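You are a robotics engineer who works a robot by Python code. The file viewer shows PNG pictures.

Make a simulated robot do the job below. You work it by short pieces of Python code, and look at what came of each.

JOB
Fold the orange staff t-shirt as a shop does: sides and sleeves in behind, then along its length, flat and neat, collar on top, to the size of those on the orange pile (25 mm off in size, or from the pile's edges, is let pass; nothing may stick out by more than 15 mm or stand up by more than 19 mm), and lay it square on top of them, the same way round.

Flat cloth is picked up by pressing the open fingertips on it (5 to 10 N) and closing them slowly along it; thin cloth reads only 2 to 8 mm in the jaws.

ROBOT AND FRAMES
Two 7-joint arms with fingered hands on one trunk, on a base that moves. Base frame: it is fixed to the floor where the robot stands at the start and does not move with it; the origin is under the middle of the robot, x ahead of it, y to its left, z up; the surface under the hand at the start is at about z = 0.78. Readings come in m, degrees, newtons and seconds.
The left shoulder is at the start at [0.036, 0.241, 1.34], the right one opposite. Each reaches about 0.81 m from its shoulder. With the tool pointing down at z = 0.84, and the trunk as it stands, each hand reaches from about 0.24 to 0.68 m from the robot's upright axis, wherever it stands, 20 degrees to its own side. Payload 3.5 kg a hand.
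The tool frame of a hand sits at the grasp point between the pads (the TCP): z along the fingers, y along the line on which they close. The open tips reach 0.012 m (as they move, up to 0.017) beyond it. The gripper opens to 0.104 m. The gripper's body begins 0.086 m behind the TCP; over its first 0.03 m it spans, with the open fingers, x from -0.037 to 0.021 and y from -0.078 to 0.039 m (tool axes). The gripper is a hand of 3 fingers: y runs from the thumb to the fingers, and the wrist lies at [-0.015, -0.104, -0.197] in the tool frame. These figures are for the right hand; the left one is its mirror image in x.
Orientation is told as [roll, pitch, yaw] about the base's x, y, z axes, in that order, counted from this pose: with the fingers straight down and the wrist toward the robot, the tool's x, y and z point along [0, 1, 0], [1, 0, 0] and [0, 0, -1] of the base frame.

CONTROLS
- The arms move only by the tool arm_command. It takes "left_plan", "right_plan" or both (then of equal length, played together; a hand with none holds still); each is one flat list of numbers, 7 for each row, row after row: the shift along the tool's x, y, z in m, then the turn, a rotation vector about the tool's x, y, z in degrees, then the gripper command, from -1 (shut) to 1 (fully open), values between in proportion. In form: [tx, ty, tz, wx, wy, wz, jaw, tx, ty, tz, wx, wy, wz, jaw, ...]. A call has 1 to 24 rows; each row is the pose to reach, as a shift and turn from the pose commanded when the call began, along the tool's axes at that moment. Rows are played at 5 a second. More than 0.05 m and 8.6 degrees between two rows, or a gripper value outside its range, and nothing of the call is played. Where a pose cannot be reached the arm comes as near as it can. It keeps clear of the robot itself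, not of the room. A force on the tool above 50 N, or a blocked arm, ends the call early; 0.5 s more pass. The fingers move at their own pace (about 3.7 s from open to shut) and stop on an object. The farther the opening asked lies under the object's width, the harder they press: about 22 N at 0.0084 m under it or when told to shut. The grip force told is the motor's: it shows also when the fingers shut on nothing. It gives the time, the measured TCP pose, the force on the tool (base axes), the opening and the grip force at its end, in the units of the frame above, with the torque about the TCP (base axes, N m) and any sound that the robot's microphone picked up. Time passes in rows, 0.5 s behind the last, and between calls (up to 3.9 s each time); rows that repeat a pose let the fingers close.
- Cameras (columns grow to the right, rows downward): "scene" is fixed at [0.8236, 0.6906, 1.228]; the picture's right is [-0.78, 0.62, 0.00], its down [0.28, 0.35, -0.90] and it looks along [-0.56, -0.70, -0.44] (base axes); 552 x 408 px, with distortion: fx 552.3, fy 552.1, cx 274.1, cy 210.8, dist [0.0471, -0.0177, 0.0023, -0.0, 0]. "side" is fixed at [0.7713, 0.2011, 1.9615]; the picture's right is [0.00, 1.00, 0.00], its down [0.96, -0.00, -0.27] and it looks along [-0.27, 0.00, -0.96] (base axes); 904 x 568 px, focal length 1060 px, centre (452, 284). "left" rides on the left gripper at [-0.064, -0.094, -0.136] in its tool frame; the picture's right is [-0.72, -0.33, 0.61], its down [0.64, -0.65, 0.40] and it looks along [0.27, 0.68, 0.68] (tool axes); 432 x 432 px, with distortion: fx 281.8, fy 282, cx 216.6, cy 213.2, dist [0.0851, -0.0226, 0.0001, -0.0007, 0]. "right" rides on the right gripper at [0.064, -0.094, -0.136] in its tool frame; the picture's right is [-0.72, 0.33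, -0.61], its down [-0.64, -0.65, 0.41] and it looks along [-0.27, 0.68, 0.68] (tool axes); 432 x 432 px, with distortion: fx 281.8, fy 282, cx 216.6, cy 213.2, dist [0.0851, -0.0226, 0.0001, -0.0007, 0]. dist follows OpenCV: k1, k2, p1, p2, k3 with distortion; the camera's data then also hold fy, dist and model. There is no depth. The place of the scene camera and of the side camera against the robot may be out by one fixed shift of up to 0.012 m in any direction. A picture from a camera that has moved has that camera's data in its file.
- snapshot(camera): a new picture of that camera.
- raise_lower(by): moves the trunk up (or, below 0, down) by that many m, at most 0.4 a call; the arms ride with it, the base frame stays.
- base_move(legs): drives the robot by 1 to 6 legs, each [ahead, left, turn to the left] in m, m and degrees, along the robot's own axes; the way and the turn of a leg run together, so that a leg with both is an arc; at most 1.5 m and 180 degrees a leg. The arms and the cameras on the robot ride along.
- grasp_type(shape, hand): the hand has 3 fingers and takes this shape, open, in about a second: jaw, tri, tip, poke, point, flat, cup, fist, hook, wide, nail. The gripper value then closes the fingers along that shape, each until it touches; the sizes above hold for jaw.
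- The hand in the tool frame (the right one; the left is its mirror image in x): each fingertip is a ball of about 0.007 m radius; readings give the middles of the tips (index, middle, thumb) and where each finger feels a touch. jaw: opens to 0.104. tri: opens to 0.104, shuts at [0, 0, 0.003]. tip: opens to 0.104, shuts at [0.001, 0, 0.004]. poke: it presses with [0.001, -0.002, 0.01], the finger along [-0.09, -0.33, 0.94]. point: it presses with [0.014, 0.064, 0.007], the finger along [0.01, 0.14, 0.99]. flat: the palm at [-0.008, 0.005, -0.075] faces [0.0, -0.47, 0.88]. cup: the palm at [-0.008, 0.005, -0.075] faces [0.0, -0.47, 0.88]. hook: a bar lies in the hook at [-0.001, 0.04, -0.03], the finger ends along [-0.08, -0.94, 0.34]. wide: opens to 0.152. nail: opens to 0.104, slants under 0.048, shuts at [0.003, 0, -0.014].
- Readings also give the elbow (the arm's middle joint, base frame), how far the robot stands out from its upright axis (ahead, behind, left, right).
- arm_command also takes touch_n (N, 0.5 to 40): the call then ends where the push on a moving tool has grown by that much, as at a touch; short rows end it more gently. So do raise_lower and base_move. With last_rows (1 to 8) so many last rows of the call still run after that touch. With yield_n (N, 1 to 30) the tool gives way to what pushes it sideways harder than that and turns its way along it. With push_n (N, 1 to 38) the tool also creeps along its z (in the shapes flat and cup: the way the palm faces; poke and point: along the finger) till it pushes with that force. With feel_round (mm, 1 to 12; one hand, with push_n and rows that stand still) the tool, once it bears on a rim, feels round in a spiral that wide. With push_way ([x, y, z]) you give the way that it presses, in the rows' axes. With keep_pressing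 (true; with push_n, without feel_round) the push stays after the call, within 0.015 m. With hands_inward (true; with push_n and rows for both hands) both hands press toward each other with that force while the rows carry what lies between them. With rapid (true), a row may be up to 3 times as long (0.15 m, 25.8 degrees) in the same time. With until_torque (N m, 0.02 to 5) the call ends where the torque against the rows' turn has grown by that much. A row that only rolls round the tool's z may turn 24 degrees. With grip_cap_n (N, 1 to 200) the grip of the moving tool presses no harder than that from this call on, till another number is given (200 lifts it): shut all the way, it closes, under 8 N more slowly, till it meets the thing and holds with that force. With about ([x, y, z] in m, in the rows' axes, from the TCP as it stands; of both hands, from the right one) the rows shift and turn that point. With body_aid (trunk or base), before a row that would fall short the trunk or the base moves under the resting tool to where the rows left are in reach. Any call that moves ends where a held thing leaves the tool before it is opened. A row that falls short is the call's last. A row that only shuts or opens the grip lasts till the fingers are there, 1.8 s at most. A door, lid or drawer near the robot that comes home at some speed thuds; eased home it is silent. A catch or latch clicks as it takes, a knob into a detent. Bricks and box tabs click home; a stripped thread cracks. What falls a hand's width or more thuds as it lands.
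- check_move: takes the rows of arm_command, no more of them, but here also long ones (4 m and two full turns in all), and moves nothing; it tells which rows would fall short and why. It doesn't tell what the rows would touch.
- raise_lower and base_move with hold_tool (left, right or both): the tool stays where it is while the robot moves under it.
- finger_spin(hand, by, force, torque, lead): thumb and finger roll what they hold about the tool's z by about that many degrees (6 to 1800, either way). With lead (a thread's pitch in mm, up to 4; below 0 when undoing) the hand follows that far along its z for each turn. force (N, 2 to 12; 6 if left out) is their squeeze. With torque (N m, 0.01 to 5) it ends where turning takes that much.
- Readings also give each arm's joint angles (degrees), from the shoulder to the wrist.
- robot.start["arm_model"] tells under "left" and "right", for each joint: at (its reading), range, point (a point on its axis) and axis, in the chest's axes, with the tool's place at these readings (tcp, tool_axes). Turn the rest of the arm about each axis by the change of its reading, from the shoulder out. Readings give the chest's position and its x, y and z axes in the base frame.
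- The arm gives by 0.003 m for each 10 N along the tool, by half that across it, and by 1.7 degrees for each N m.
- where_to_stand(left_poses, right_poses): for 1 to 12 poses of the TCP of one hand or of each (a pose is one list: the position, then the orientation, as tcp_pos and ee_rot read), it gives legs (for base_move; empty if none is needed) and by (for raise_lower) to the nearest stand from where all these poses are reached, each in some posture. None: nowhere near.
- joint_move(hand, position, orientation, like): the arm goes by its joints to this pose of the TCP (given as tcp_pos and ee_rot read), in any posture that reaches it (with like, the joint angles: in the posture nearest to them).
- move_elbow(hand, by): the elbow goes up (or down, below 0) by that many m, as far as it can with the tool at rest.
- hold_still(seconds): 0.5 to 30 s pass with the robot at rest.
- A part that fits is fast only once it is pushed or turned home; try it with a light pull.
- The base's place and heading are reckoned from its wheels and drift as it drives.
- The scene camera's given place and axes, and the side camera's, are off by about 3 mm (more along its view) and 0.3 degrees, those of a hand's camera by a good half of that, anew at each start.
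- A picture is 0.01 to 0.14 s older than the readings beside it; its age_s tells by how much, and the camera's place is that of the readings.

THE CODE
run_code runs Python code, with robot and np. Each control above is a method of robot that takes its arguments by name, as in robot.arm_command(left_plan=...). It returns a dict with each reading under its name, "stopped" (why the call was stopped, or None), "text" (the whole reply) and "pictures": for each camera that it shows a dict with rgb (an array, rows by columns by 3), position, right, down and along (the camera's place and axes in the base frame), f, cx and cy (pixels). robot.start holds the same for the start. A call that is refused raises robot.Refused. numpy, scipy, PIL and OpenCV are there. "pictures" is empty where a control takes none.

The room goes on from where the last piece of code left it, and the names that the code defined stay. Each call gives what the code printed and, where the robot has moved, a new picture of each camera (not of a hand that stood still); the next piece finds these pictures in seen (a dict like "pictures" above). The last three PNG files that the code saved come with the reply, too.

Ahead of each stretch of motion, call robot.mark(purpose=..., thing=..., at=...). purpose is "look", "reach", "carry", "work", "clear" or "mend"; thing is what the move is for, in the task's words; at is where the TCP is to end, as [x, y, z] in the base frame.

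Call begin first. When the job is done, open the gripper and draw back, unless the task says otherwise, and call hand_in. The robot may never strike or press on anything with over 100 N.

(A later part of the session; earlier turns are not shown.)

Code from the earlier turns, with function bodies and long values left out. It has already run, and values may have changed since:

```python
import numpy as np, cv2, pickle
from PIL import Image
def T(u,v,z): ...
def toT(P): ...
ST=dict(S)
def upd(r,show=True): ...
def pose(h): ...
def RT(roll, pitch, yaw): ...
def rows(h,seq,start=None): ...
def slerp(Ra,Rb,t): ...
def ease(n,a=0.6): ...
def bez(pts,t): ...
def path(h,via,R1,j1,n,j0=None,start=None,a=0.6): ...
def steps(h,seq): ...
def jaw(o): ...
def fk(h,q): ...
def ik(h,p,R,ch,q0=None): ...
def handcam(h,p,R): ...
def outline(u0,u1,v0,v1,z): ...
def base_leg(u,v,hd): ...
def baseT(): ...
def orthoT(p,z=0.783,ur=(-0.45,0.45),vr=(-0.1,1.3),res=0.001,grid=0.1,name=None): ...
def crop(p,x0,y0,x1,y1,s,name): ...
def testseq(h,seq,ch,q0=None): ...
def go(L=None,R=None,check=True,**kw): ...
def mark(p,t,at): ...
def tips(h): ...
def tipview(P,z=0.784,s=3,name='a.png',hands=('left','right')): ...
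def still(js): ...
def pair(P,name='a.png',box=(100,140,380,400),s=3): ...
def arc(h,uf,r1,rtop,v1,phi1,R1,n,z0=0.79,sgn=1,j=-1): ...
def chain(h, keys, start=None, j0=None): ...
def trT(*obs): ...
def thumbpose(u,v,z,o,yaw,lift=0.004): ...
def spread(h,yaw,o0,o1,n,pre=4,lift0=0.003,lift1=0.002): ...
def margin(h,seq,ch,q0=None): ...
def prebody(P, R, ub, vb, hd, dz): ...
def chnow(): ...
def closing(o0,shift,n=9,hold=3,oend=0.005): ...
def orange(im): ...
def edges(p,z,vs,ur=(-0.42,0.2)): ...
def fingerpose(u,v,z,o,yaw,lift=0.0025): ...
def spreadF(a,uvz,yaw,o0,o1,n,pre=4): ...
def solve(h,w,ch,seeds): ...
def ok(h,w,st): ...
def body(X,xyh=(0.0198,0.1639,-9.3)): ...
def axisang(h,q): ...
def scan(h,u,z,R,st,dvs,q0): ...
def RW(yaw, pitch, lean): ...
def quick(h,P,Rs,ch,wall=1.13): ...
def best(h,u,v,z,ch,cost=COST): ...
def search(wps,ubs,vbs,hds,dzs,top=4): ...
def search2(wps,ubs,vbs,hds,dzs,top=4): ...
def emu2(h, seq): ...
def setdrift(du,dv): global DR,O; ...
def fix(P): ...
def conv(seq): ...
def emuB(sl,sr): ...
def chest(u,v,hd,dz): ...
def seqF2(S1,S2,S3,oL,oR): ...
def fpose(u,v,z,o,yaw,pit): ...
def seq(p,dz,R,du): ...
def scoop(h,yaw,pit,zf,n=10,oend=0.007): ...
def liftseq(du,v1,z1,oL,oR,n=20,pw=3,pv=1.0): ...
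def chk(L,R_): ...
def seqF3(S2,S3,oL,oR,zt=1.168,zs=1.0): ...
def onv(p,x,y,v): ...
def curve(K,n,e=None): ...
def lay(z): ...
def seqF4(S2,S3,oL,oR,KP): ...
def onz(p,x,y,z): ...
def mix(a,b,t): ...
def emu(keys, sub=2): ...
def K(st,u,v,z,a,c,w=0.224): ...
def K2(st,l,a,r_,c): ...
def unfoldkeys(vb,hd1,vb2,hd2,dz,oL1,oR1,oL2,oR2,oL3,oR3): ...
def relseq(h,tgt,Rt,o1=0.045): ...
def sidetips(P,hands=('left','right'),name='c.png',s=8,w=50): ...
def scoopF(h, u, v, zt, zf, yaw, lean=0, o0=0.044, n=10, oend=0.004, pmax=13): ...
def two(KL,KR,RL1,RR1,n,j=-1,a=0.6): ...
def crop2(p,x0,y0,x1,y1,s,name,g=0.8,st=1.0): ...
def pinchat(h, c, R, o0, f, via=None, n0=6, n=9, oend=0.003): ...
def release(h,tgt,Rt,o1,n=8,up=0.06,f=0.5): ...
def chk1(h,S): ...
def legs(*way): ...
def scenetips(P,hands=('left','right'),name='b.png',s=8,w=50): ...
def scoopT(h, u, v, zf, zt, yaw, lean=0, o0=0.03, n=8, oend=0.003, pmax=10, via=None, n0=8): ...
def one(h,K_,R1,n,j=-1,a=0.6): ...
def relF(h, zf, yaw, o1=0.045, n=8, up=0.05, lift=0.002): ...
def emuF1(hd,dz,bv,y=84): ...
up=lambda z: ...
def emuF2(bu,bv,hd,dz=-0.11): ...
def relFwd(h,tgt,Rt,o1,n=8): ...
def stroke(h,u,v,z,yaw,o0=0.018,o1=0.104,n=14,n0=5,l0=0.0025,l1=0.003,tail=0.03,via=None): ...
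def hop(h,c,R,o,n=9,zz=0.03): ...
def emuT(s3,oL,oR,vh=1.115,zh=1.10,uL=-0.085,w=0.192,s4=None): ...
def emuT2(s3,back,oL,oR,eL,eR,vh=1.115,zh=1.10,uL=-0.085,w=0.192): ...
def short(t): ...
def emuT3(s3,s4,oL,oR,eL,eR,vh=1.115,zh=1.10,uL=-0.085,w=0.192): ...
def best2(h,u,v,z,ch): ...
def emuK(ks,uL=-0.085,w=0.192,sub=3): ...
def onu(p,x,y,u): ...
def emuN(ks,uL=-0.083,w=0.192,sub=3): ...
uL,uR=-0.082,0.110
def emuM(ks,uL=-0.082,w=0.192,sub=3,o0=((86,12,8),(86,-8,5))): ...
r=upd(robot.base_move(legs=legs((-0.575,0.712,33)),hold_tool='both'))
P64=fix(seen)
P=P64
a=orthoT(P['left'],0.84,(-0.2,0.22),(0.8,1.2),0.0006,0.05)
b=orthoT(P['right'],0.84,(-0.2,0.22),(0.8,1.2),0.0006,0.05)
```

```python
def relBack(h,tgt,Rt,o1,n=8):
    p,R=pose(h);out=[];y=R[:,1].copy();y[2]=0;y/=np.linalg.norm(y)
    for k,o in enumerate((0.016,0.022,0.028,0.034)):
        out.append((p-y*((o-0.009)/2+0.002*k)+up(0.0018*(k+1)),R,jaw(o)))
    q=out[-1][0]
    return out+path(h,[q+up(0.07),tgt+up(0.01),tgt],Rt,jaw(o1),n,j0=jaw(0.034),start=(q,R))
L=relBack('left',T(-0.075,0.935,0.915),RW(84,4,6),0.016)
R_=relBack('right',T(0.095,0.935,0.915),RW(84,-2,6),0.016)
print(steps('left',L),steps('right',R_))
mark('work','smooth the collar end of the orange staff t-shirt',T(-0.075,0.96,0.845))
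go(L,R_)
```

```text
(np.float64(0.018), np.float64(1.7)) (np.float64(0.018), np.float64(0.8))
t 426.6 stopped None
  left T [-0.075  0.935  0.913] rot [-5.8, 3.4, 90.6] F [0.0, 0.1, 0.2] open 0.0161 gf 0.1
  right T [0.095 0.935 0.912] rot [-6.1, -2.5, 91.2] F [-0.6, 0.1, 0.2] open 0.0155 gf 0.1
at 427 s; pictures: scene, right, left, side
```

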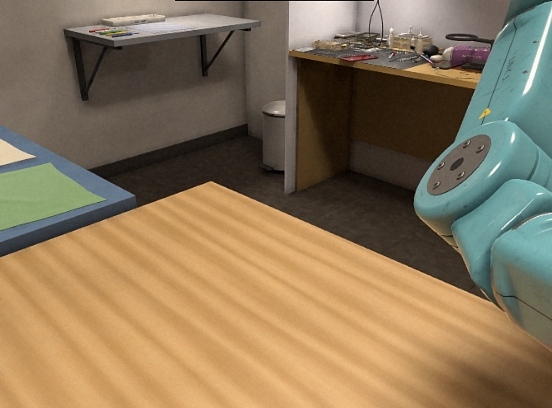

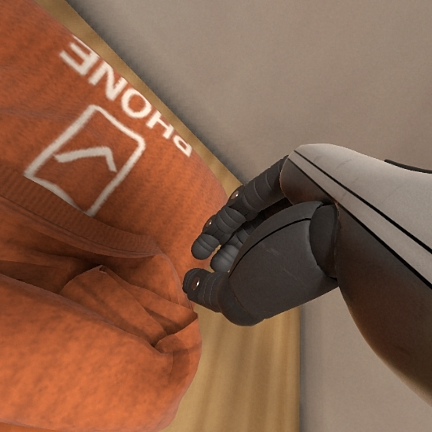

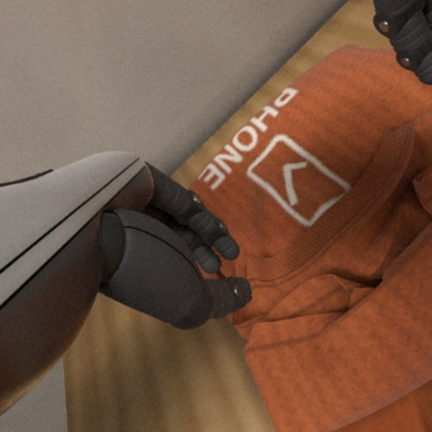

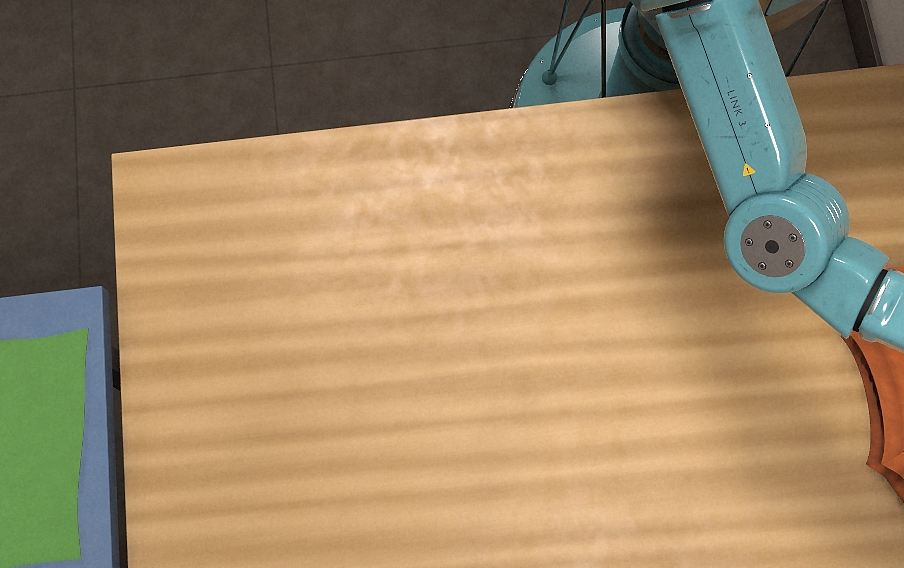

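```python
P65=fix(seen);P=P65
crop2(P['left'],170,30,432,432,3,'a.png',g=0.7)
crop2(P['right'],0,20,262,432,3,'b.png',g=0.7)
a=orthoT(P['left'],0.845,(-0.16,0.2),(0.8,1.16),0.0005,0.05)
b=orthoT(P['right'],0.845,(-0.16,0.2),(0.8,1.16),0.0005,0.05)
Image.fromarray(np.hstack([a,b])).save('c.png')
```

```text
at 427 s; pictures: a.png, b.png, c.png
```

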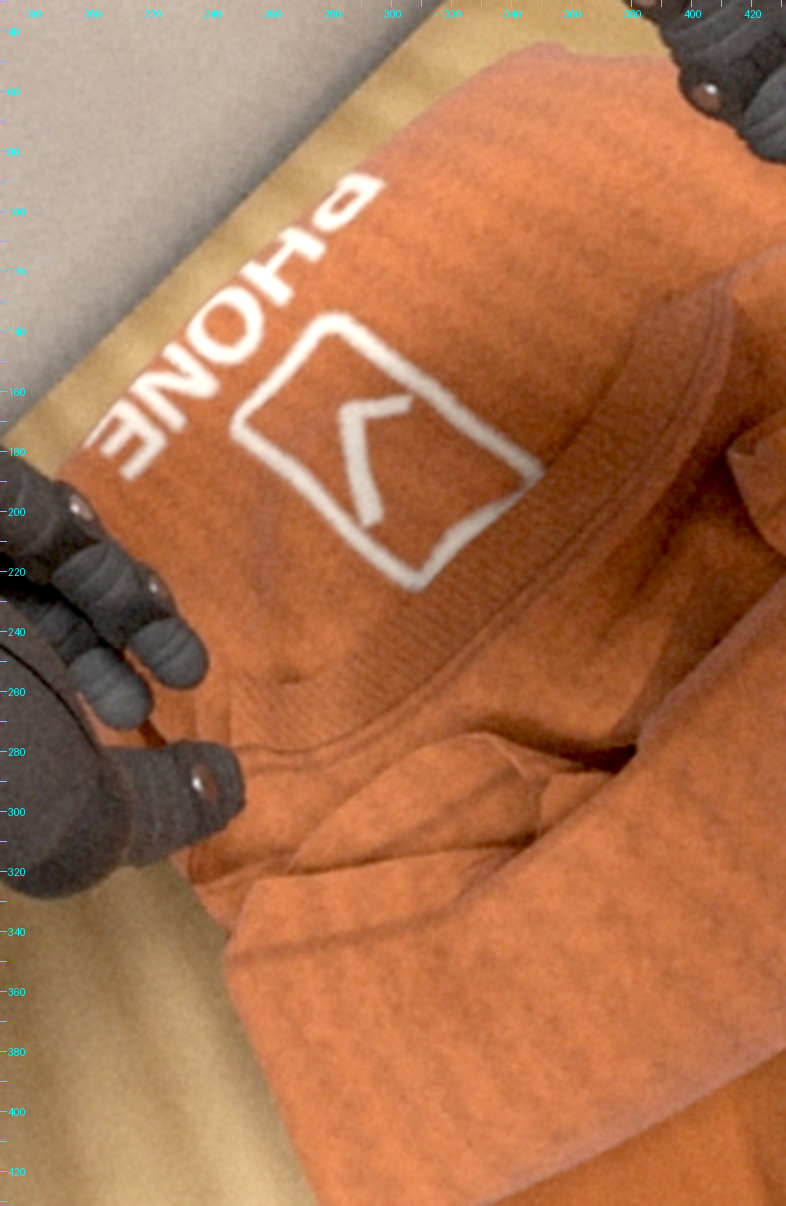

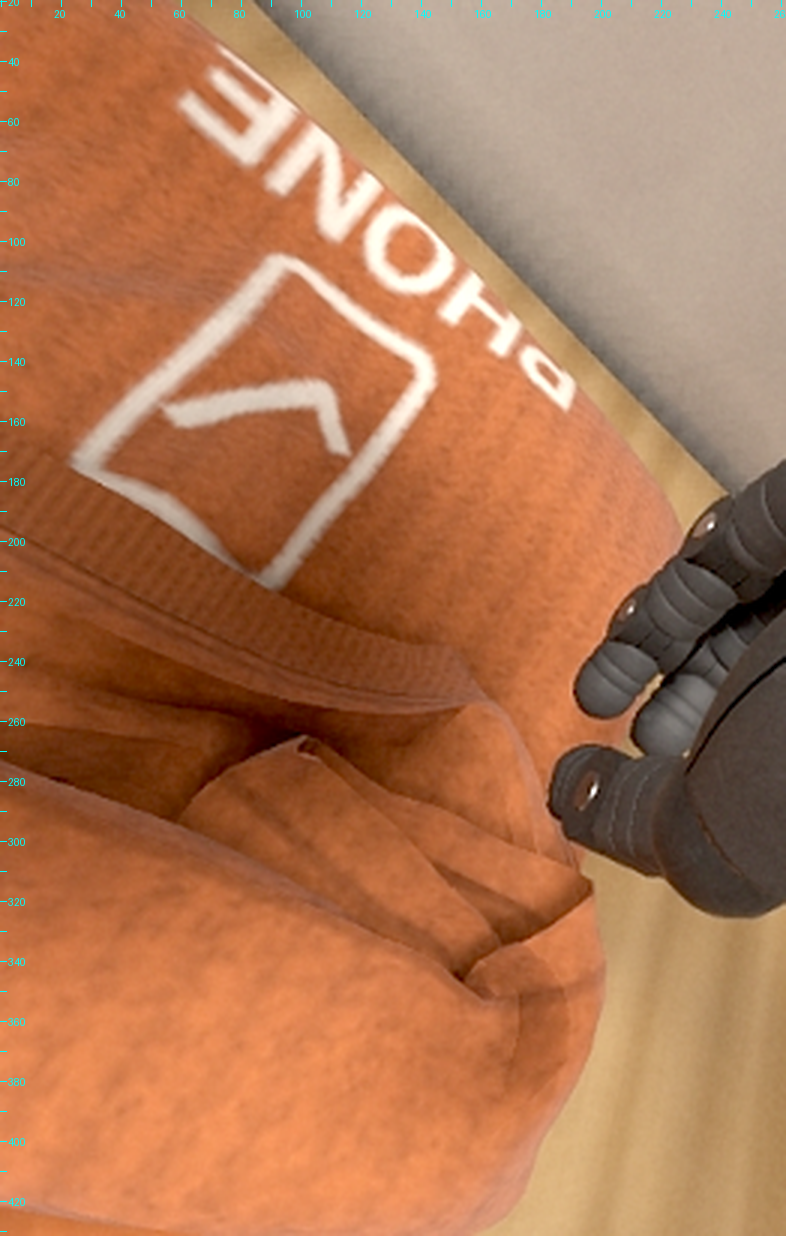

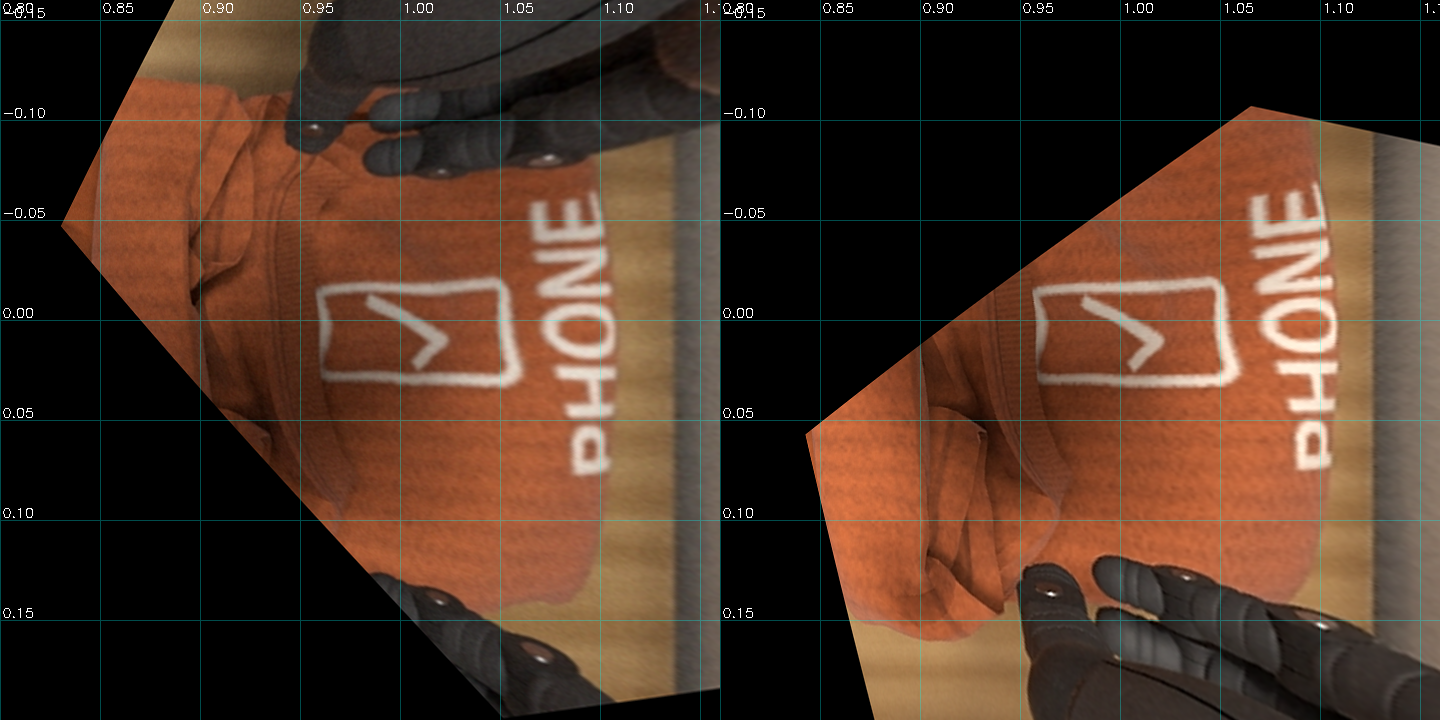

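```python
def fposeL(u,v,z,o,yaw,lean,lift=0.0025,h='left'):
    # the lower of the two fingers at height z, their middle at (u,v); thumb higher by lift
    d=o+0.015;dzf=0.0085*np.sin(np.radians(abs(lean)))
    pit=np.degrees(np.arcsin(np.clip((lift-dzf-0.0012)/d,-1,1)));R=RW(yaw,pit,lean)
    xo=0.0025 if h=='left' else -0.0025
    return T(u,v,z+dzf)-R@np.array([xo,d/2,0.004]),R,jaw(o)
def feas(h,u,va,ch,yaw,lean):
    g=[]
    for o in (0.012,0.104):
        p,R,j=fposeL(u,va,0.8385,o,yaw,lean,0.002,h);g.append(quick(h,p,R[None],ch)[0])
    return min(g)
out=[]
for bv in np.arange(0.66,0.83,0.02):
  for hd in (24,28,32,36,40):
    ch=chest(-0.572,bv,hd,-0.17);row=[]
    for h,u,va in (('left',-0.07,1.012),('right',0.09,1.015),('left',-0.07,0.925),('right',0.09,0.925)):
        c=[(np.hypot(90-y,l),y,l) for y in range(66,91,3) for l in range(0,15,2) if feas(h,u,va,ch,y,l)>=2]
        row.append(min(c) if c else (99,0,0))
    out.append(((round(bv,2),hd),row))
for idx in ([0,1],[2,3],[0,1,2,3]):
    print(idx)
    for st,row in sorted(out,key=lambda r:max(r[1][i][0] for i in idx))[:4]: print('  ',st,[row[i][1:] for i in idx])
```

```text
[0, 1]
   (np.float64(0.76), 24) [(84, 10), (84, 14)]
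   (np.float64(0.74), 28) [(78, 10), (87, 14)]
   (np.float64(0.7), 32) [(78, 10), (81, 14)]
   (np.float64(0.78), 24) [(78, 12), (87, 12)]
[2, 3]
   (np.float64(0.68), 24) [(78, 6), (87, 14)]
   (np.float64(0.66), 28) [(78, 12), (87, 12)]
   (np.float64(0.7), 24) [(75, 10), (84, 10)]
   (np.float64(0.66), 24) [(84, 6), (78, 14)]
[0, 1, 2, 3]
   (np.float64(0.7), 28) [(84, 4), (66, 14), (66, 14), (87, 6)]
   (np.float64(0.66), 24) [(90, 0), (0, 0), (84, 6), (78, 14)]
   (np.float64(0.66), 28) [(90, 2), (0, 0), (78, 12), (87, 12)]
   (np.float64(0.66), 32) [(84, 6), (0, 0), (69, 14), (90, 8)]
at 427 s; pictures: none, as the robot has not moved
```

```python
def strokeF(h,u,v,z,yaw,lean,o0=0.014,o1=0.104,n=15,n0=7,l0=0.002,l1=0.004,via=None,zup=0.03):
    a=fposeL(u,v,z,o0,yaw,lean,l0,h)
    S=path(h,(via or [])+[a[0]+up(zup+0.02),a[0]+up(zup),a[0]],a[1],a[2],n0,j0=jaw(ST[h+'_opening']))+[a]
    return S+[fposeL(u,v,z,o0+(o1-o0)*t,yaw,lean,l0+(l1-l0)*t,h) for t in np.arange(1,n+1)/n]
for yl,ll,yr,lr in ((84,4,84,12),(82,4,78,12),(80,4,74,12),(80,4,72,14),(84,4,78,15)):
    L=strokeF('left',-0.072,1.012,0.838,yl,ll);R_=strokeF('right',0.095,1.016,0.838,yr,lr)
    print(yl,ll,yr,lr,short(chk(L,R_)))
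```

```text
84 4 84 12 OK
82 4 78 12 OK
80 4 74 12 OK
80 4 72 14 left 14, 15, 16, 17, 18, 19, 20, 21, 22, 23  the arm would meet the other arm 0.004 m and 0.0
84 4 78 15 left 19, 20, 21, 22, 23  the arm would meet the other arm 0.004 m and 0.0
at 427 s; pictures: scene, side
```

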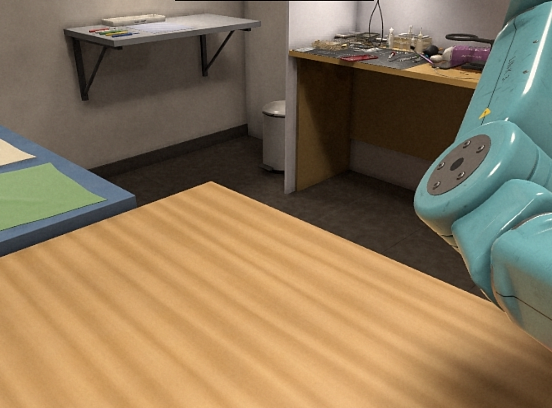

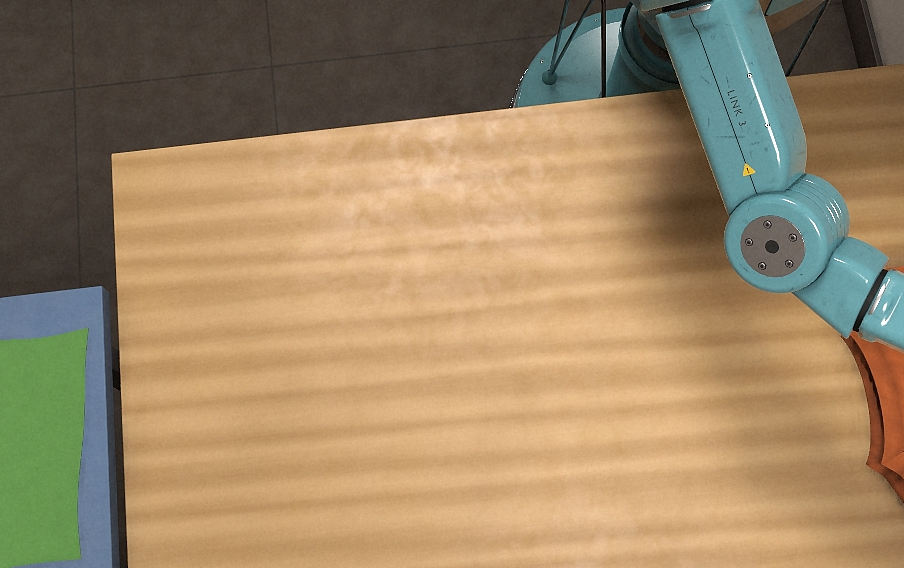

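```python
aL=fposeL(-0.070,1.019,0.8385,0.014,84,4,0.002,'left');aR=fposeL(0.096,1.021,0.8385,0.014,83,12,0.002,'right')
L=path('left',[aL[0]+up(0.07),aL[0]+up(0.035),aL[0]],aL[1],aL[2],9,a=0.8)
R_=path('right',[aR[0]+up(0.07),aR[0]+up(0.035),aR[0]],aR[1],aR[2],9,a=0.8)
print(steps('left',L),steps('right',R_))
go(L,R_)
print([toT(t).round(4) for t in tips('left')],[toT(t).round(4) for t in tips('right')])
print([l for l in ST['text'].split('\n') if 'touch' in l or 'feel' in l])
```

```text
(np.float64(0.018), np.float64(0.6)) (np.float64(0.018), np.float64(1.0))
t 428.9 stopped None
  left T [-0.068  1.004  0.843] rot [-4.2, 0.1, 90.7] F [-0.2, 1.0, 0.7] open 0.0133 gf 0.0
  right T [0.091 1.007 0.844] rot [-11.4, -3.3, 90.6] F [0.5, 0.3, 1.8] open 0.0149 gf 0.0
[array([-0.06 ,  1.018,  0.84 ]), array([-0.077,  1.019,  0.838]), array([-0.07 ,  0.989,  0.84 ])] [array([0.087, 1.021, 0.839]), array([0.104, 1.019, 0.843]), array([0.09 , 0.992, 0.84 ])]
[]
at 429 s; pictures: scene, right, left, side
```

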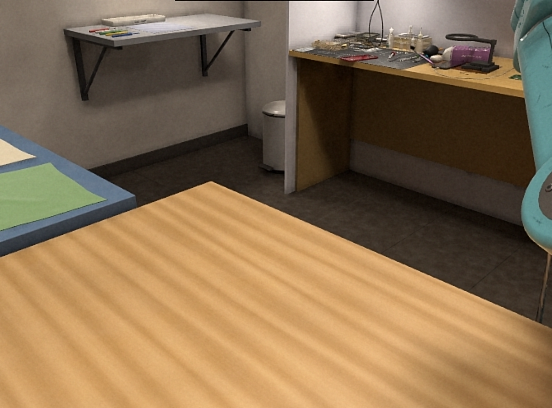

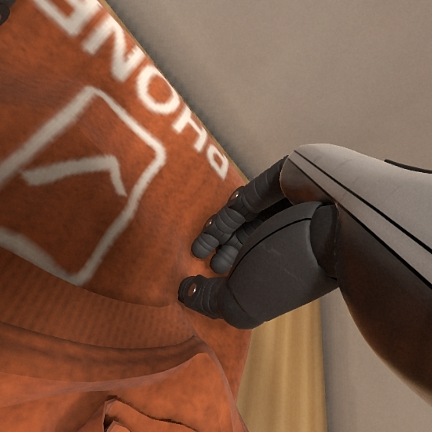

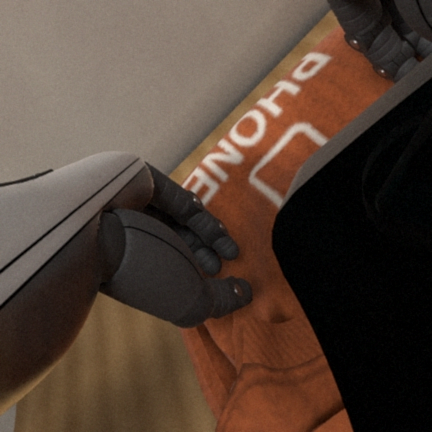

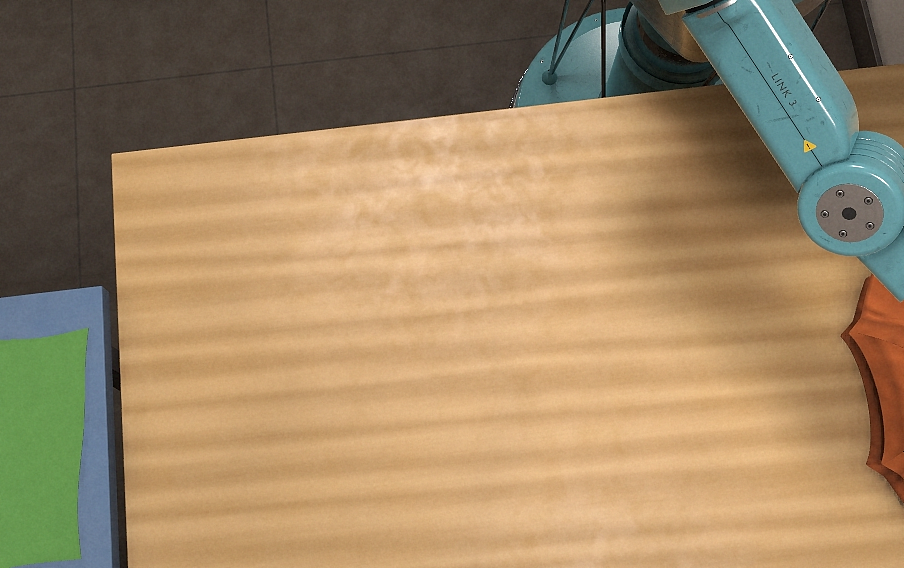

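```python
def sweep(h,u,v,z,yaw,lean,o0,o1,l0,l1,n):
    return [fposeL(u,v,z,o0,yaw,lean,l0,h)]*2+[fposeL(u,v,z,o0+(o1-o0)*t,yaw,lean,l0+(l1-l0)*t,h) for t in np.arange(1,n+1)/n]
L=sweep('left',-0.070,1.019,0.8358,84,4,0.014,0.104,0.003,0.005,17)
R_=sweep('right',0.096,1.021,0.8368,83,12,0.014,0.104,0.003,0.005,17)
go(L,R_)
print([toT(t).round(4) for t in tips('left')],[toT(t).round(4) for t in tips('right')])
```

```text
t 433.1 stopped None
  left T [-0.074  0.96   0.842] rot [-3.8, 1.0, 91.3] F [-0.7, 0.0, 0.9] open 0.097 gf 0.2
  right T [0.085 0.962 0.842] rot [-12.2, -0.6, 89.6] F [0.6, 1.0, 0.2] open 0.1029 gf 0.0
[array([-0.062,  1.017,  0.838]), array([-0.078,  1.023,  0.836]), array([-0.081,  0.901,  0.842])] [array([0.088, 1.022, 0.839]), array([0.104, 1.022, 0.841]), array([0.078, 0.902, 0.84 ])]
at 433 s; pictures: scene, right, left, side
```

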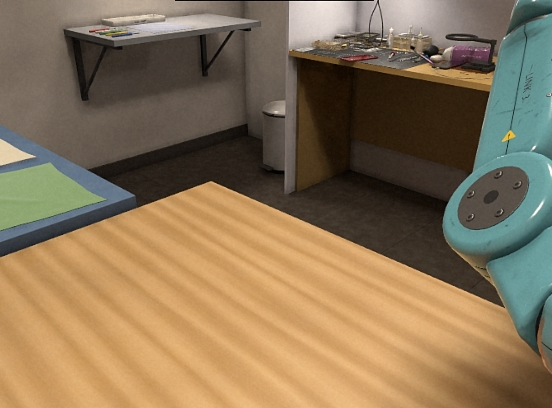

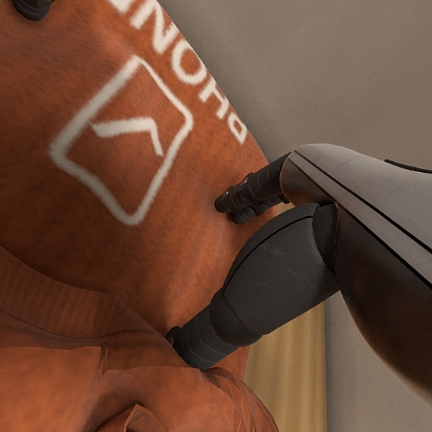

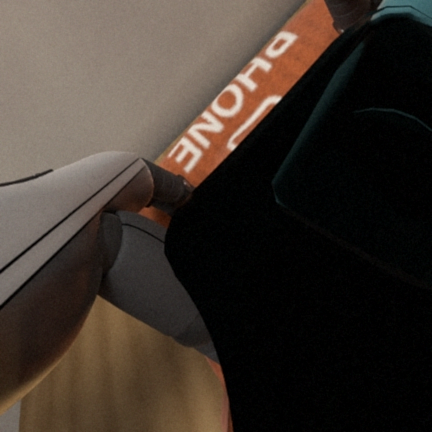

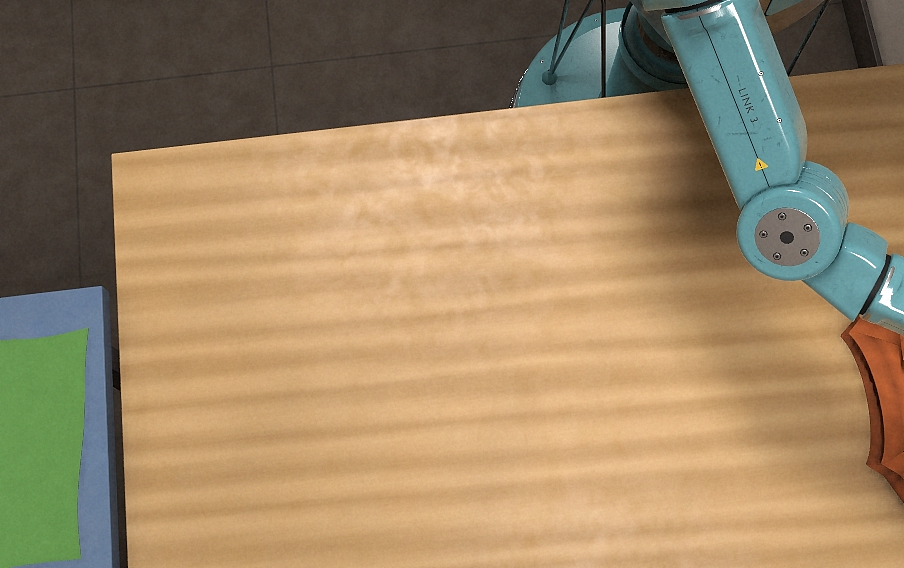

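```python
P66=fix(seen);P=P66
crop2(P['right'],0,180,300,432,5,'a.png',g=0.65)
a=orthoT(P['right'],0.843,(-0.16,0.2),(0.8,1.16),0.0005,0.05,'b.png')
crop2(P['side'],824,280,904,520,5,'c.png')
```

```text
at 433 s; pictures: a.png, b.png, c.png
```

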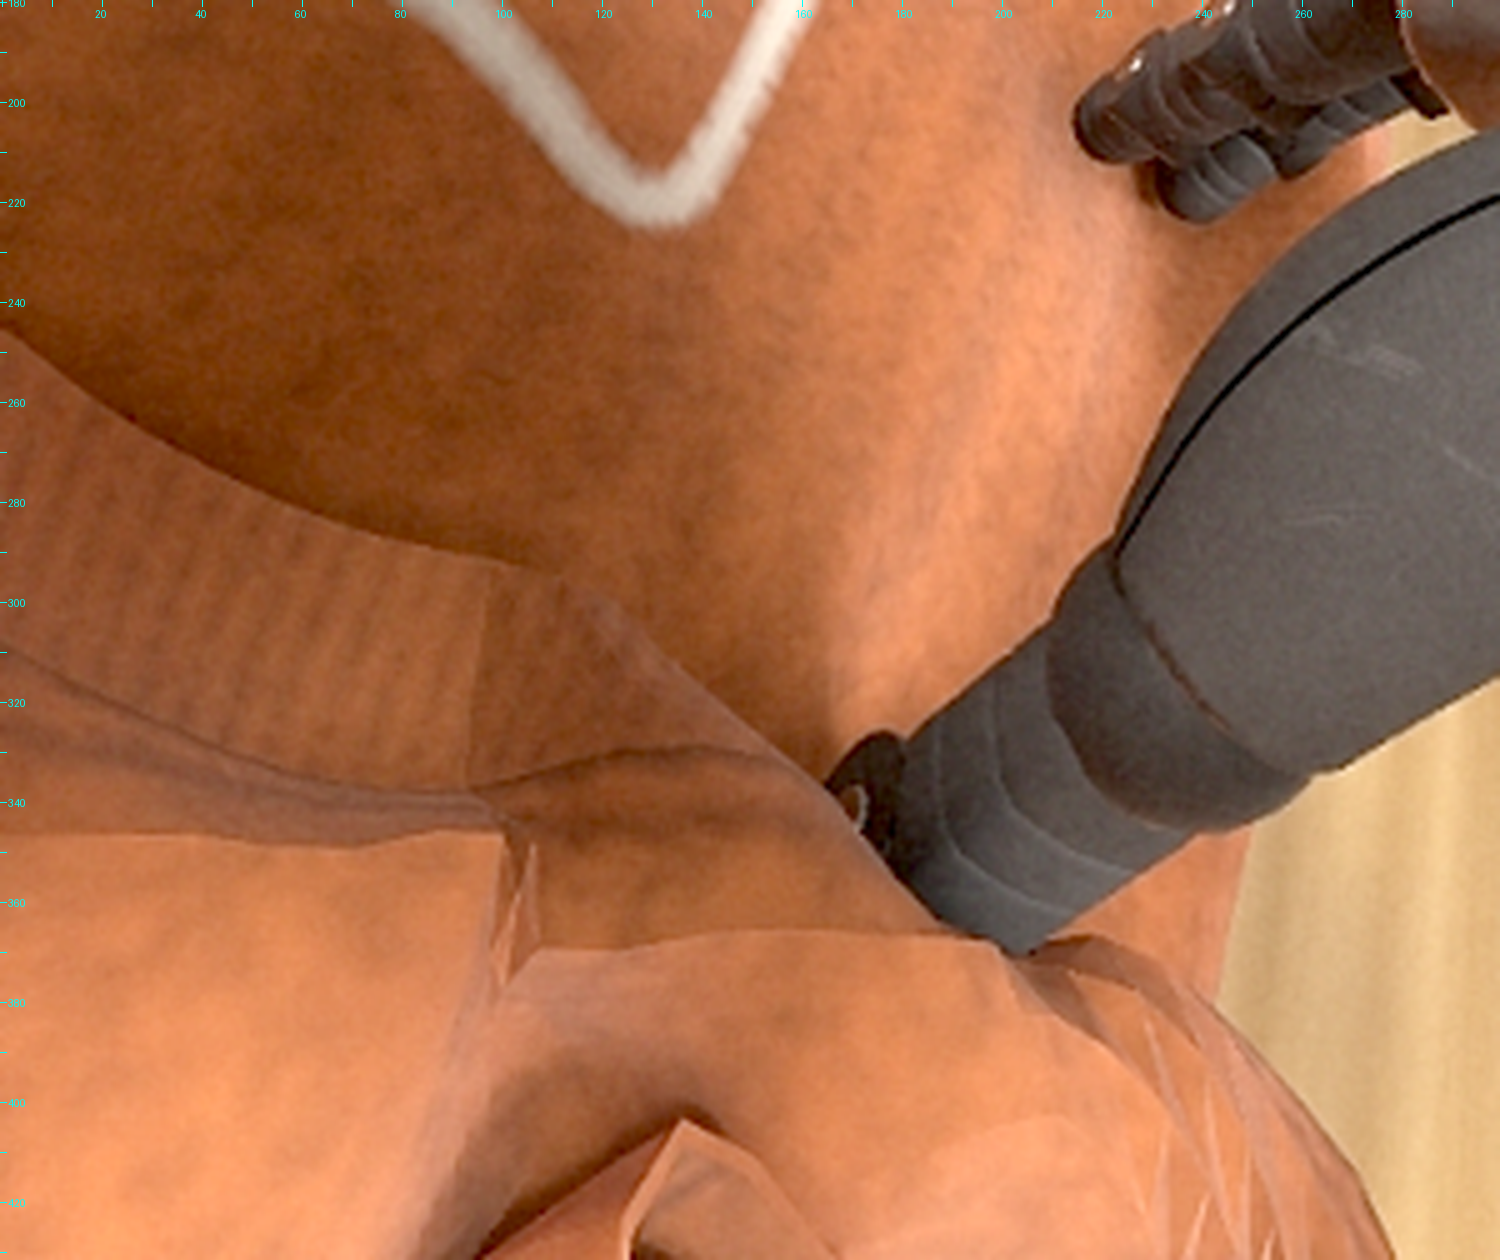

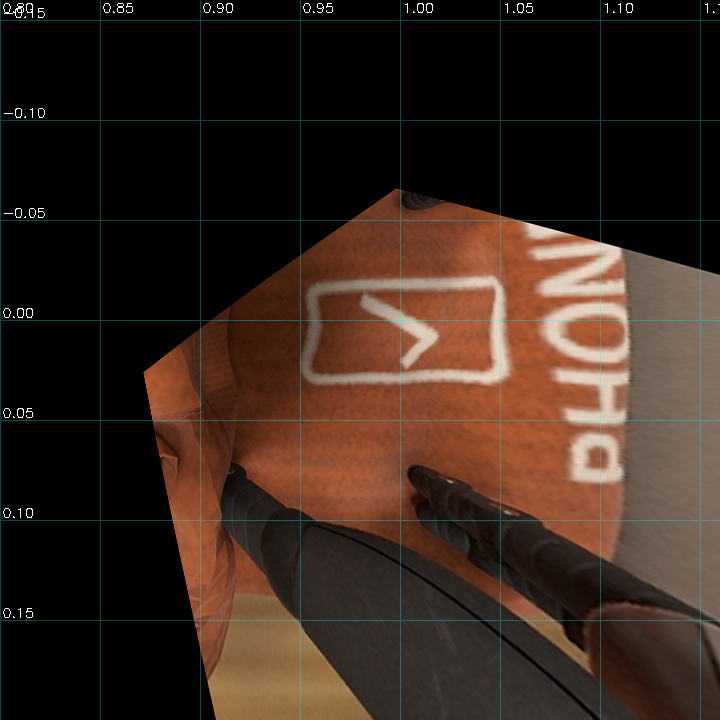

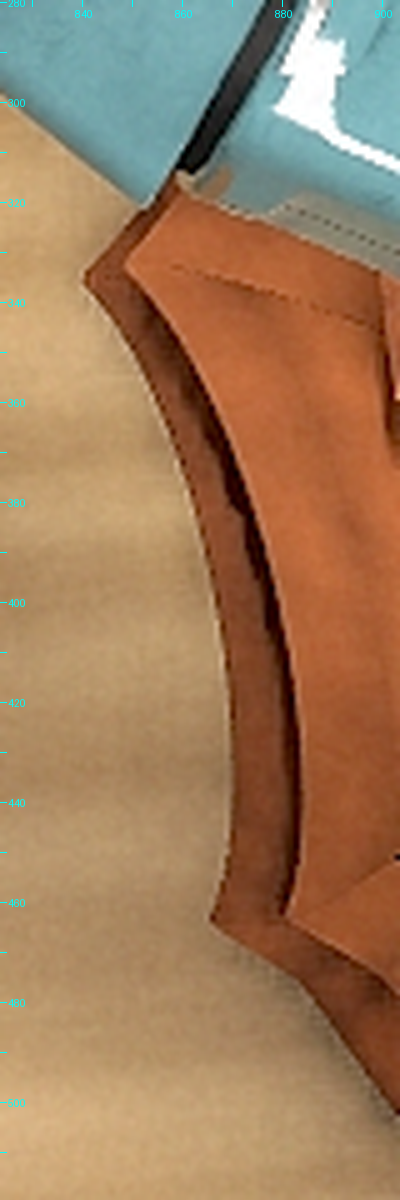

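```python
def thp(u,v,z,o,yaw,pit,lean):
    R=RW(yaw,pit,lean);return T(u,v,z)-R@np.array([0,-(o+0.015)/2,0.0027]),R,jaw(o)
def page(h,u1,y0,y1,p0,pm,p1,l0,l1,n=12,vend=0.785):
    th=toT(tips(h)[2]);Kk=np.array([th,((th[0]+u1)/2,0.86,0.848),(u1,0.82,0.86),(u1,vend,0.878)])
    out=[]
    for q,t in curve(Kk,n,ease(n,0.5)):
        pit=np.interp(t,[0,0.3,1],[p0,pm,p1]);out.append(thp(*q,0.104,y0+(y1-y0)*t,pit,l0+(l1-l0)*t))
    return out
for y1,p1,l1 in ((76,8,8),(70,8,10),(70,10,6),(64,8,10)):
    L=page('left',-0.085,84,y1,1,-2,p1,4,l1);R_=page('right',0.088,83,84,-0.6,-3,0,12,6)
    print(y1,p1,l1,steps('left',L),short(chk(L,R_)),[round(toT(p+R@np.array([0,0.06,0.004]))[2],3) for p,R,j in L])
```

```text
76 8 8 (np.float64(0.013), np.float64(1.7)) left 6, 7, 8, 9, 10, 11, 12  joint 2 at its end (1 is at the shoulder) 0.004 m and 0.0 [np.float64(0.841), np.float64(0.844), np.float64(0.847), np.float64(0.851), np.float64(0.851), np.float64(0.852), np.float64(0.853), np.float64(0.855), np.float64(0.857), np.float64(0.86), np.float64(0.862), np.float64(0.864)]
70 8 10 (np.float64(0.013), np.float64(2.1)) left 9, 10, 11, 12  joint 2 at its end (1 is at the shoulder) 0.005 m and 1.0 [np.float64(0.842), np.float64(0.844), np.float64(0.847), np.float64(0.852), np.float64(0.852), np.float64(0.853), np.float64(0.855), np.float64(0.857), np.float64(0.86), np.float64(0.862), np.float64(0.865), np.float64(0.867)]
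70 10 6 (np.float64(0.013), np.float64(2.3)) left 7, 8, 9, 10, 11, 12  joint 2 at its end (1 is at the shoulder) 0.013 m and 2.0 [np.float64(0.841), np.float64(0.844), np.float64(0.847), np.float64(0.851), np.float64(0.851), np.float64(0.851), np.float64(0.852), np.float64(0.853), np.float64(0.854), np.float64(0.857), np.float64(0.859), np.float64(0.86)]
64 8 10 (np.float64(0.013), np.float64(2.6)) left 11, 12  joint 2 at its end (1 is at the shoulder) 0.01 m and 2.0 [np.float64(0.842), np.float64(0.844), np.float64(0.848), np.float64(0.852), np.float64(0.853), np.float64(0.854), np.float64(0.856), np.float64(0.858), np.float64(0.861), np.float64(0.864), np.float64(0.867), np.float64(0.869)]
at 435 s; pictures: scene, side
```

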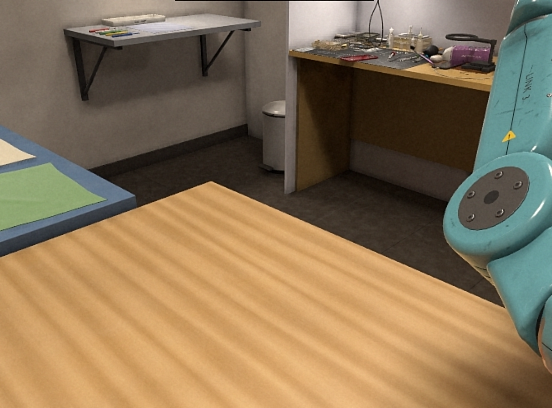

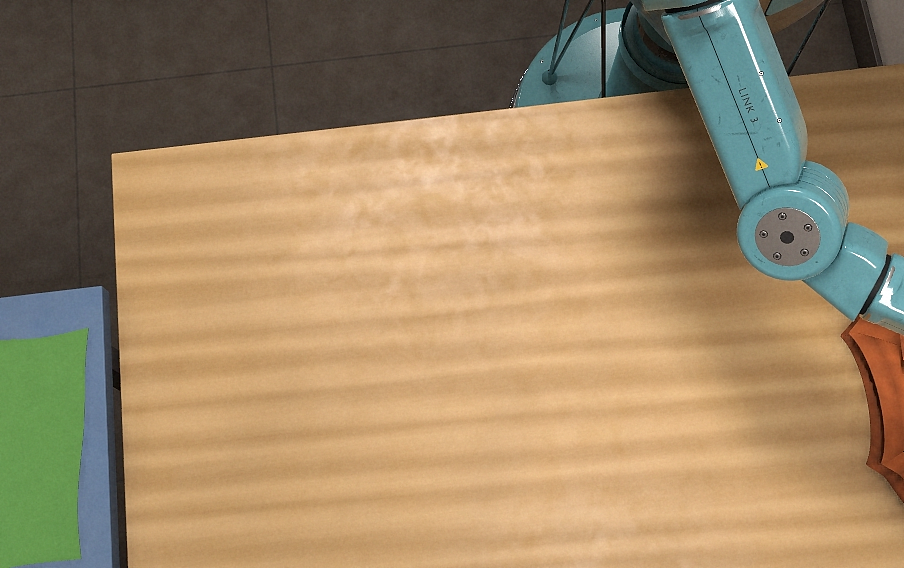

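```python
done=False
for u1,y1,p1,l1 in ((-0.09,66,9,13),(-0.095,62,9,13),(-0.095,58,10,14),(-0.10,55,10,14)):
    L=page('left',u1,84,y1,1,-1.5,p1,4,l1,vend=0.79);R_=page('right',0.09,83,80,-0.6,-3,0,12,6,vend=0.79)
    s=short(chk(L,R_));print(u1,y1,p1,l1,steps('left',L),s)
    if s=='OK':
        mark('work','turn the collar of the orange staff t-shirt out flat',L[-1][0]);go(L,R_);done=True;break
```

```text
-0.09 66 9 13 (np.float64(0.013), np.float64(2.5)) OK
t 437.6 stopped None
  left T [-0.066  0.844  0.877] rot [-12.1, 3.6, 71.6] F [-0.4, 0.8, -0.9] open 0.1017 gf 0.1
  right T [0.1   0.849 0.881] rot [-6.2, -0.9, 87.4] F [0.3, 1.1, -0.6] open 0.0983 gf 0.0
at 438 s; pictures: scene, right, left, side
```

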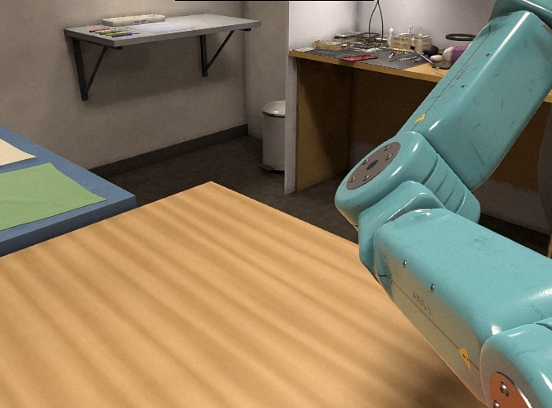

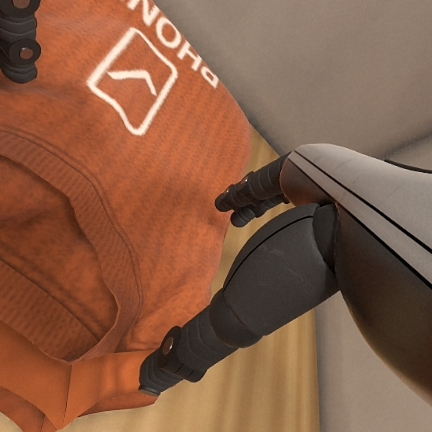

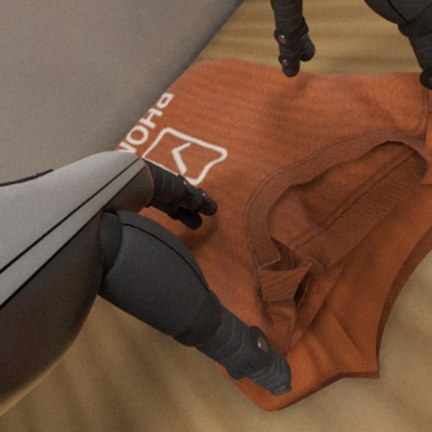

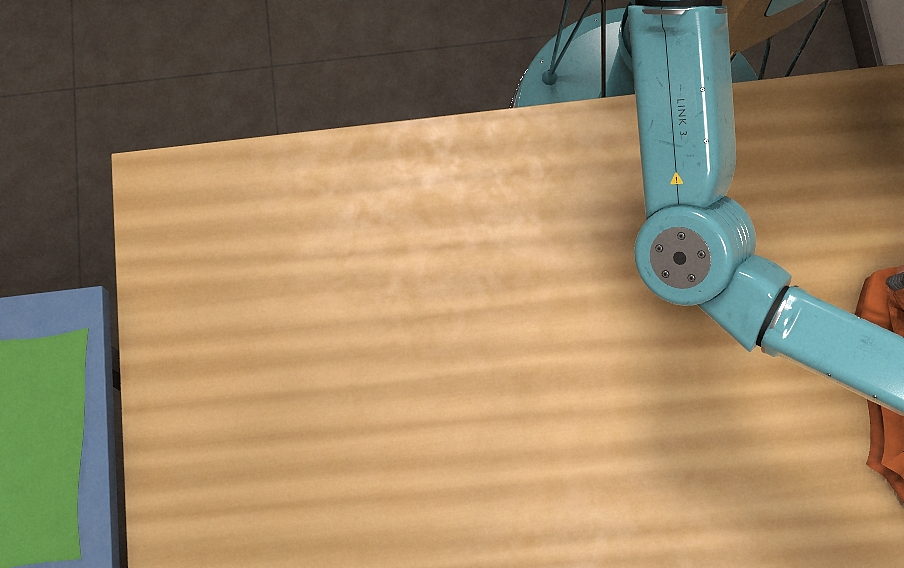

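```python
P67=fix(seen);P=P67
crop2(P['left'],180,40,432,420,4,'a.png',g=0.65)
crop2(P['right'],0,100,270,432,4,'b.png',g=0.65)
a=orthoT(P['left'],0.84,(-0.16,0.2),(0.72,1.14),0.0005,0.05)
b=orthoT(P['right'],0.84,(-0.16,0.2),(0.72,1.14),0.0005,0.05)
Image.fromarray(np.hstack([a,b])).save('c.png')
```

```text
at 438 s; pictures: a.png, b.png, c.png
```

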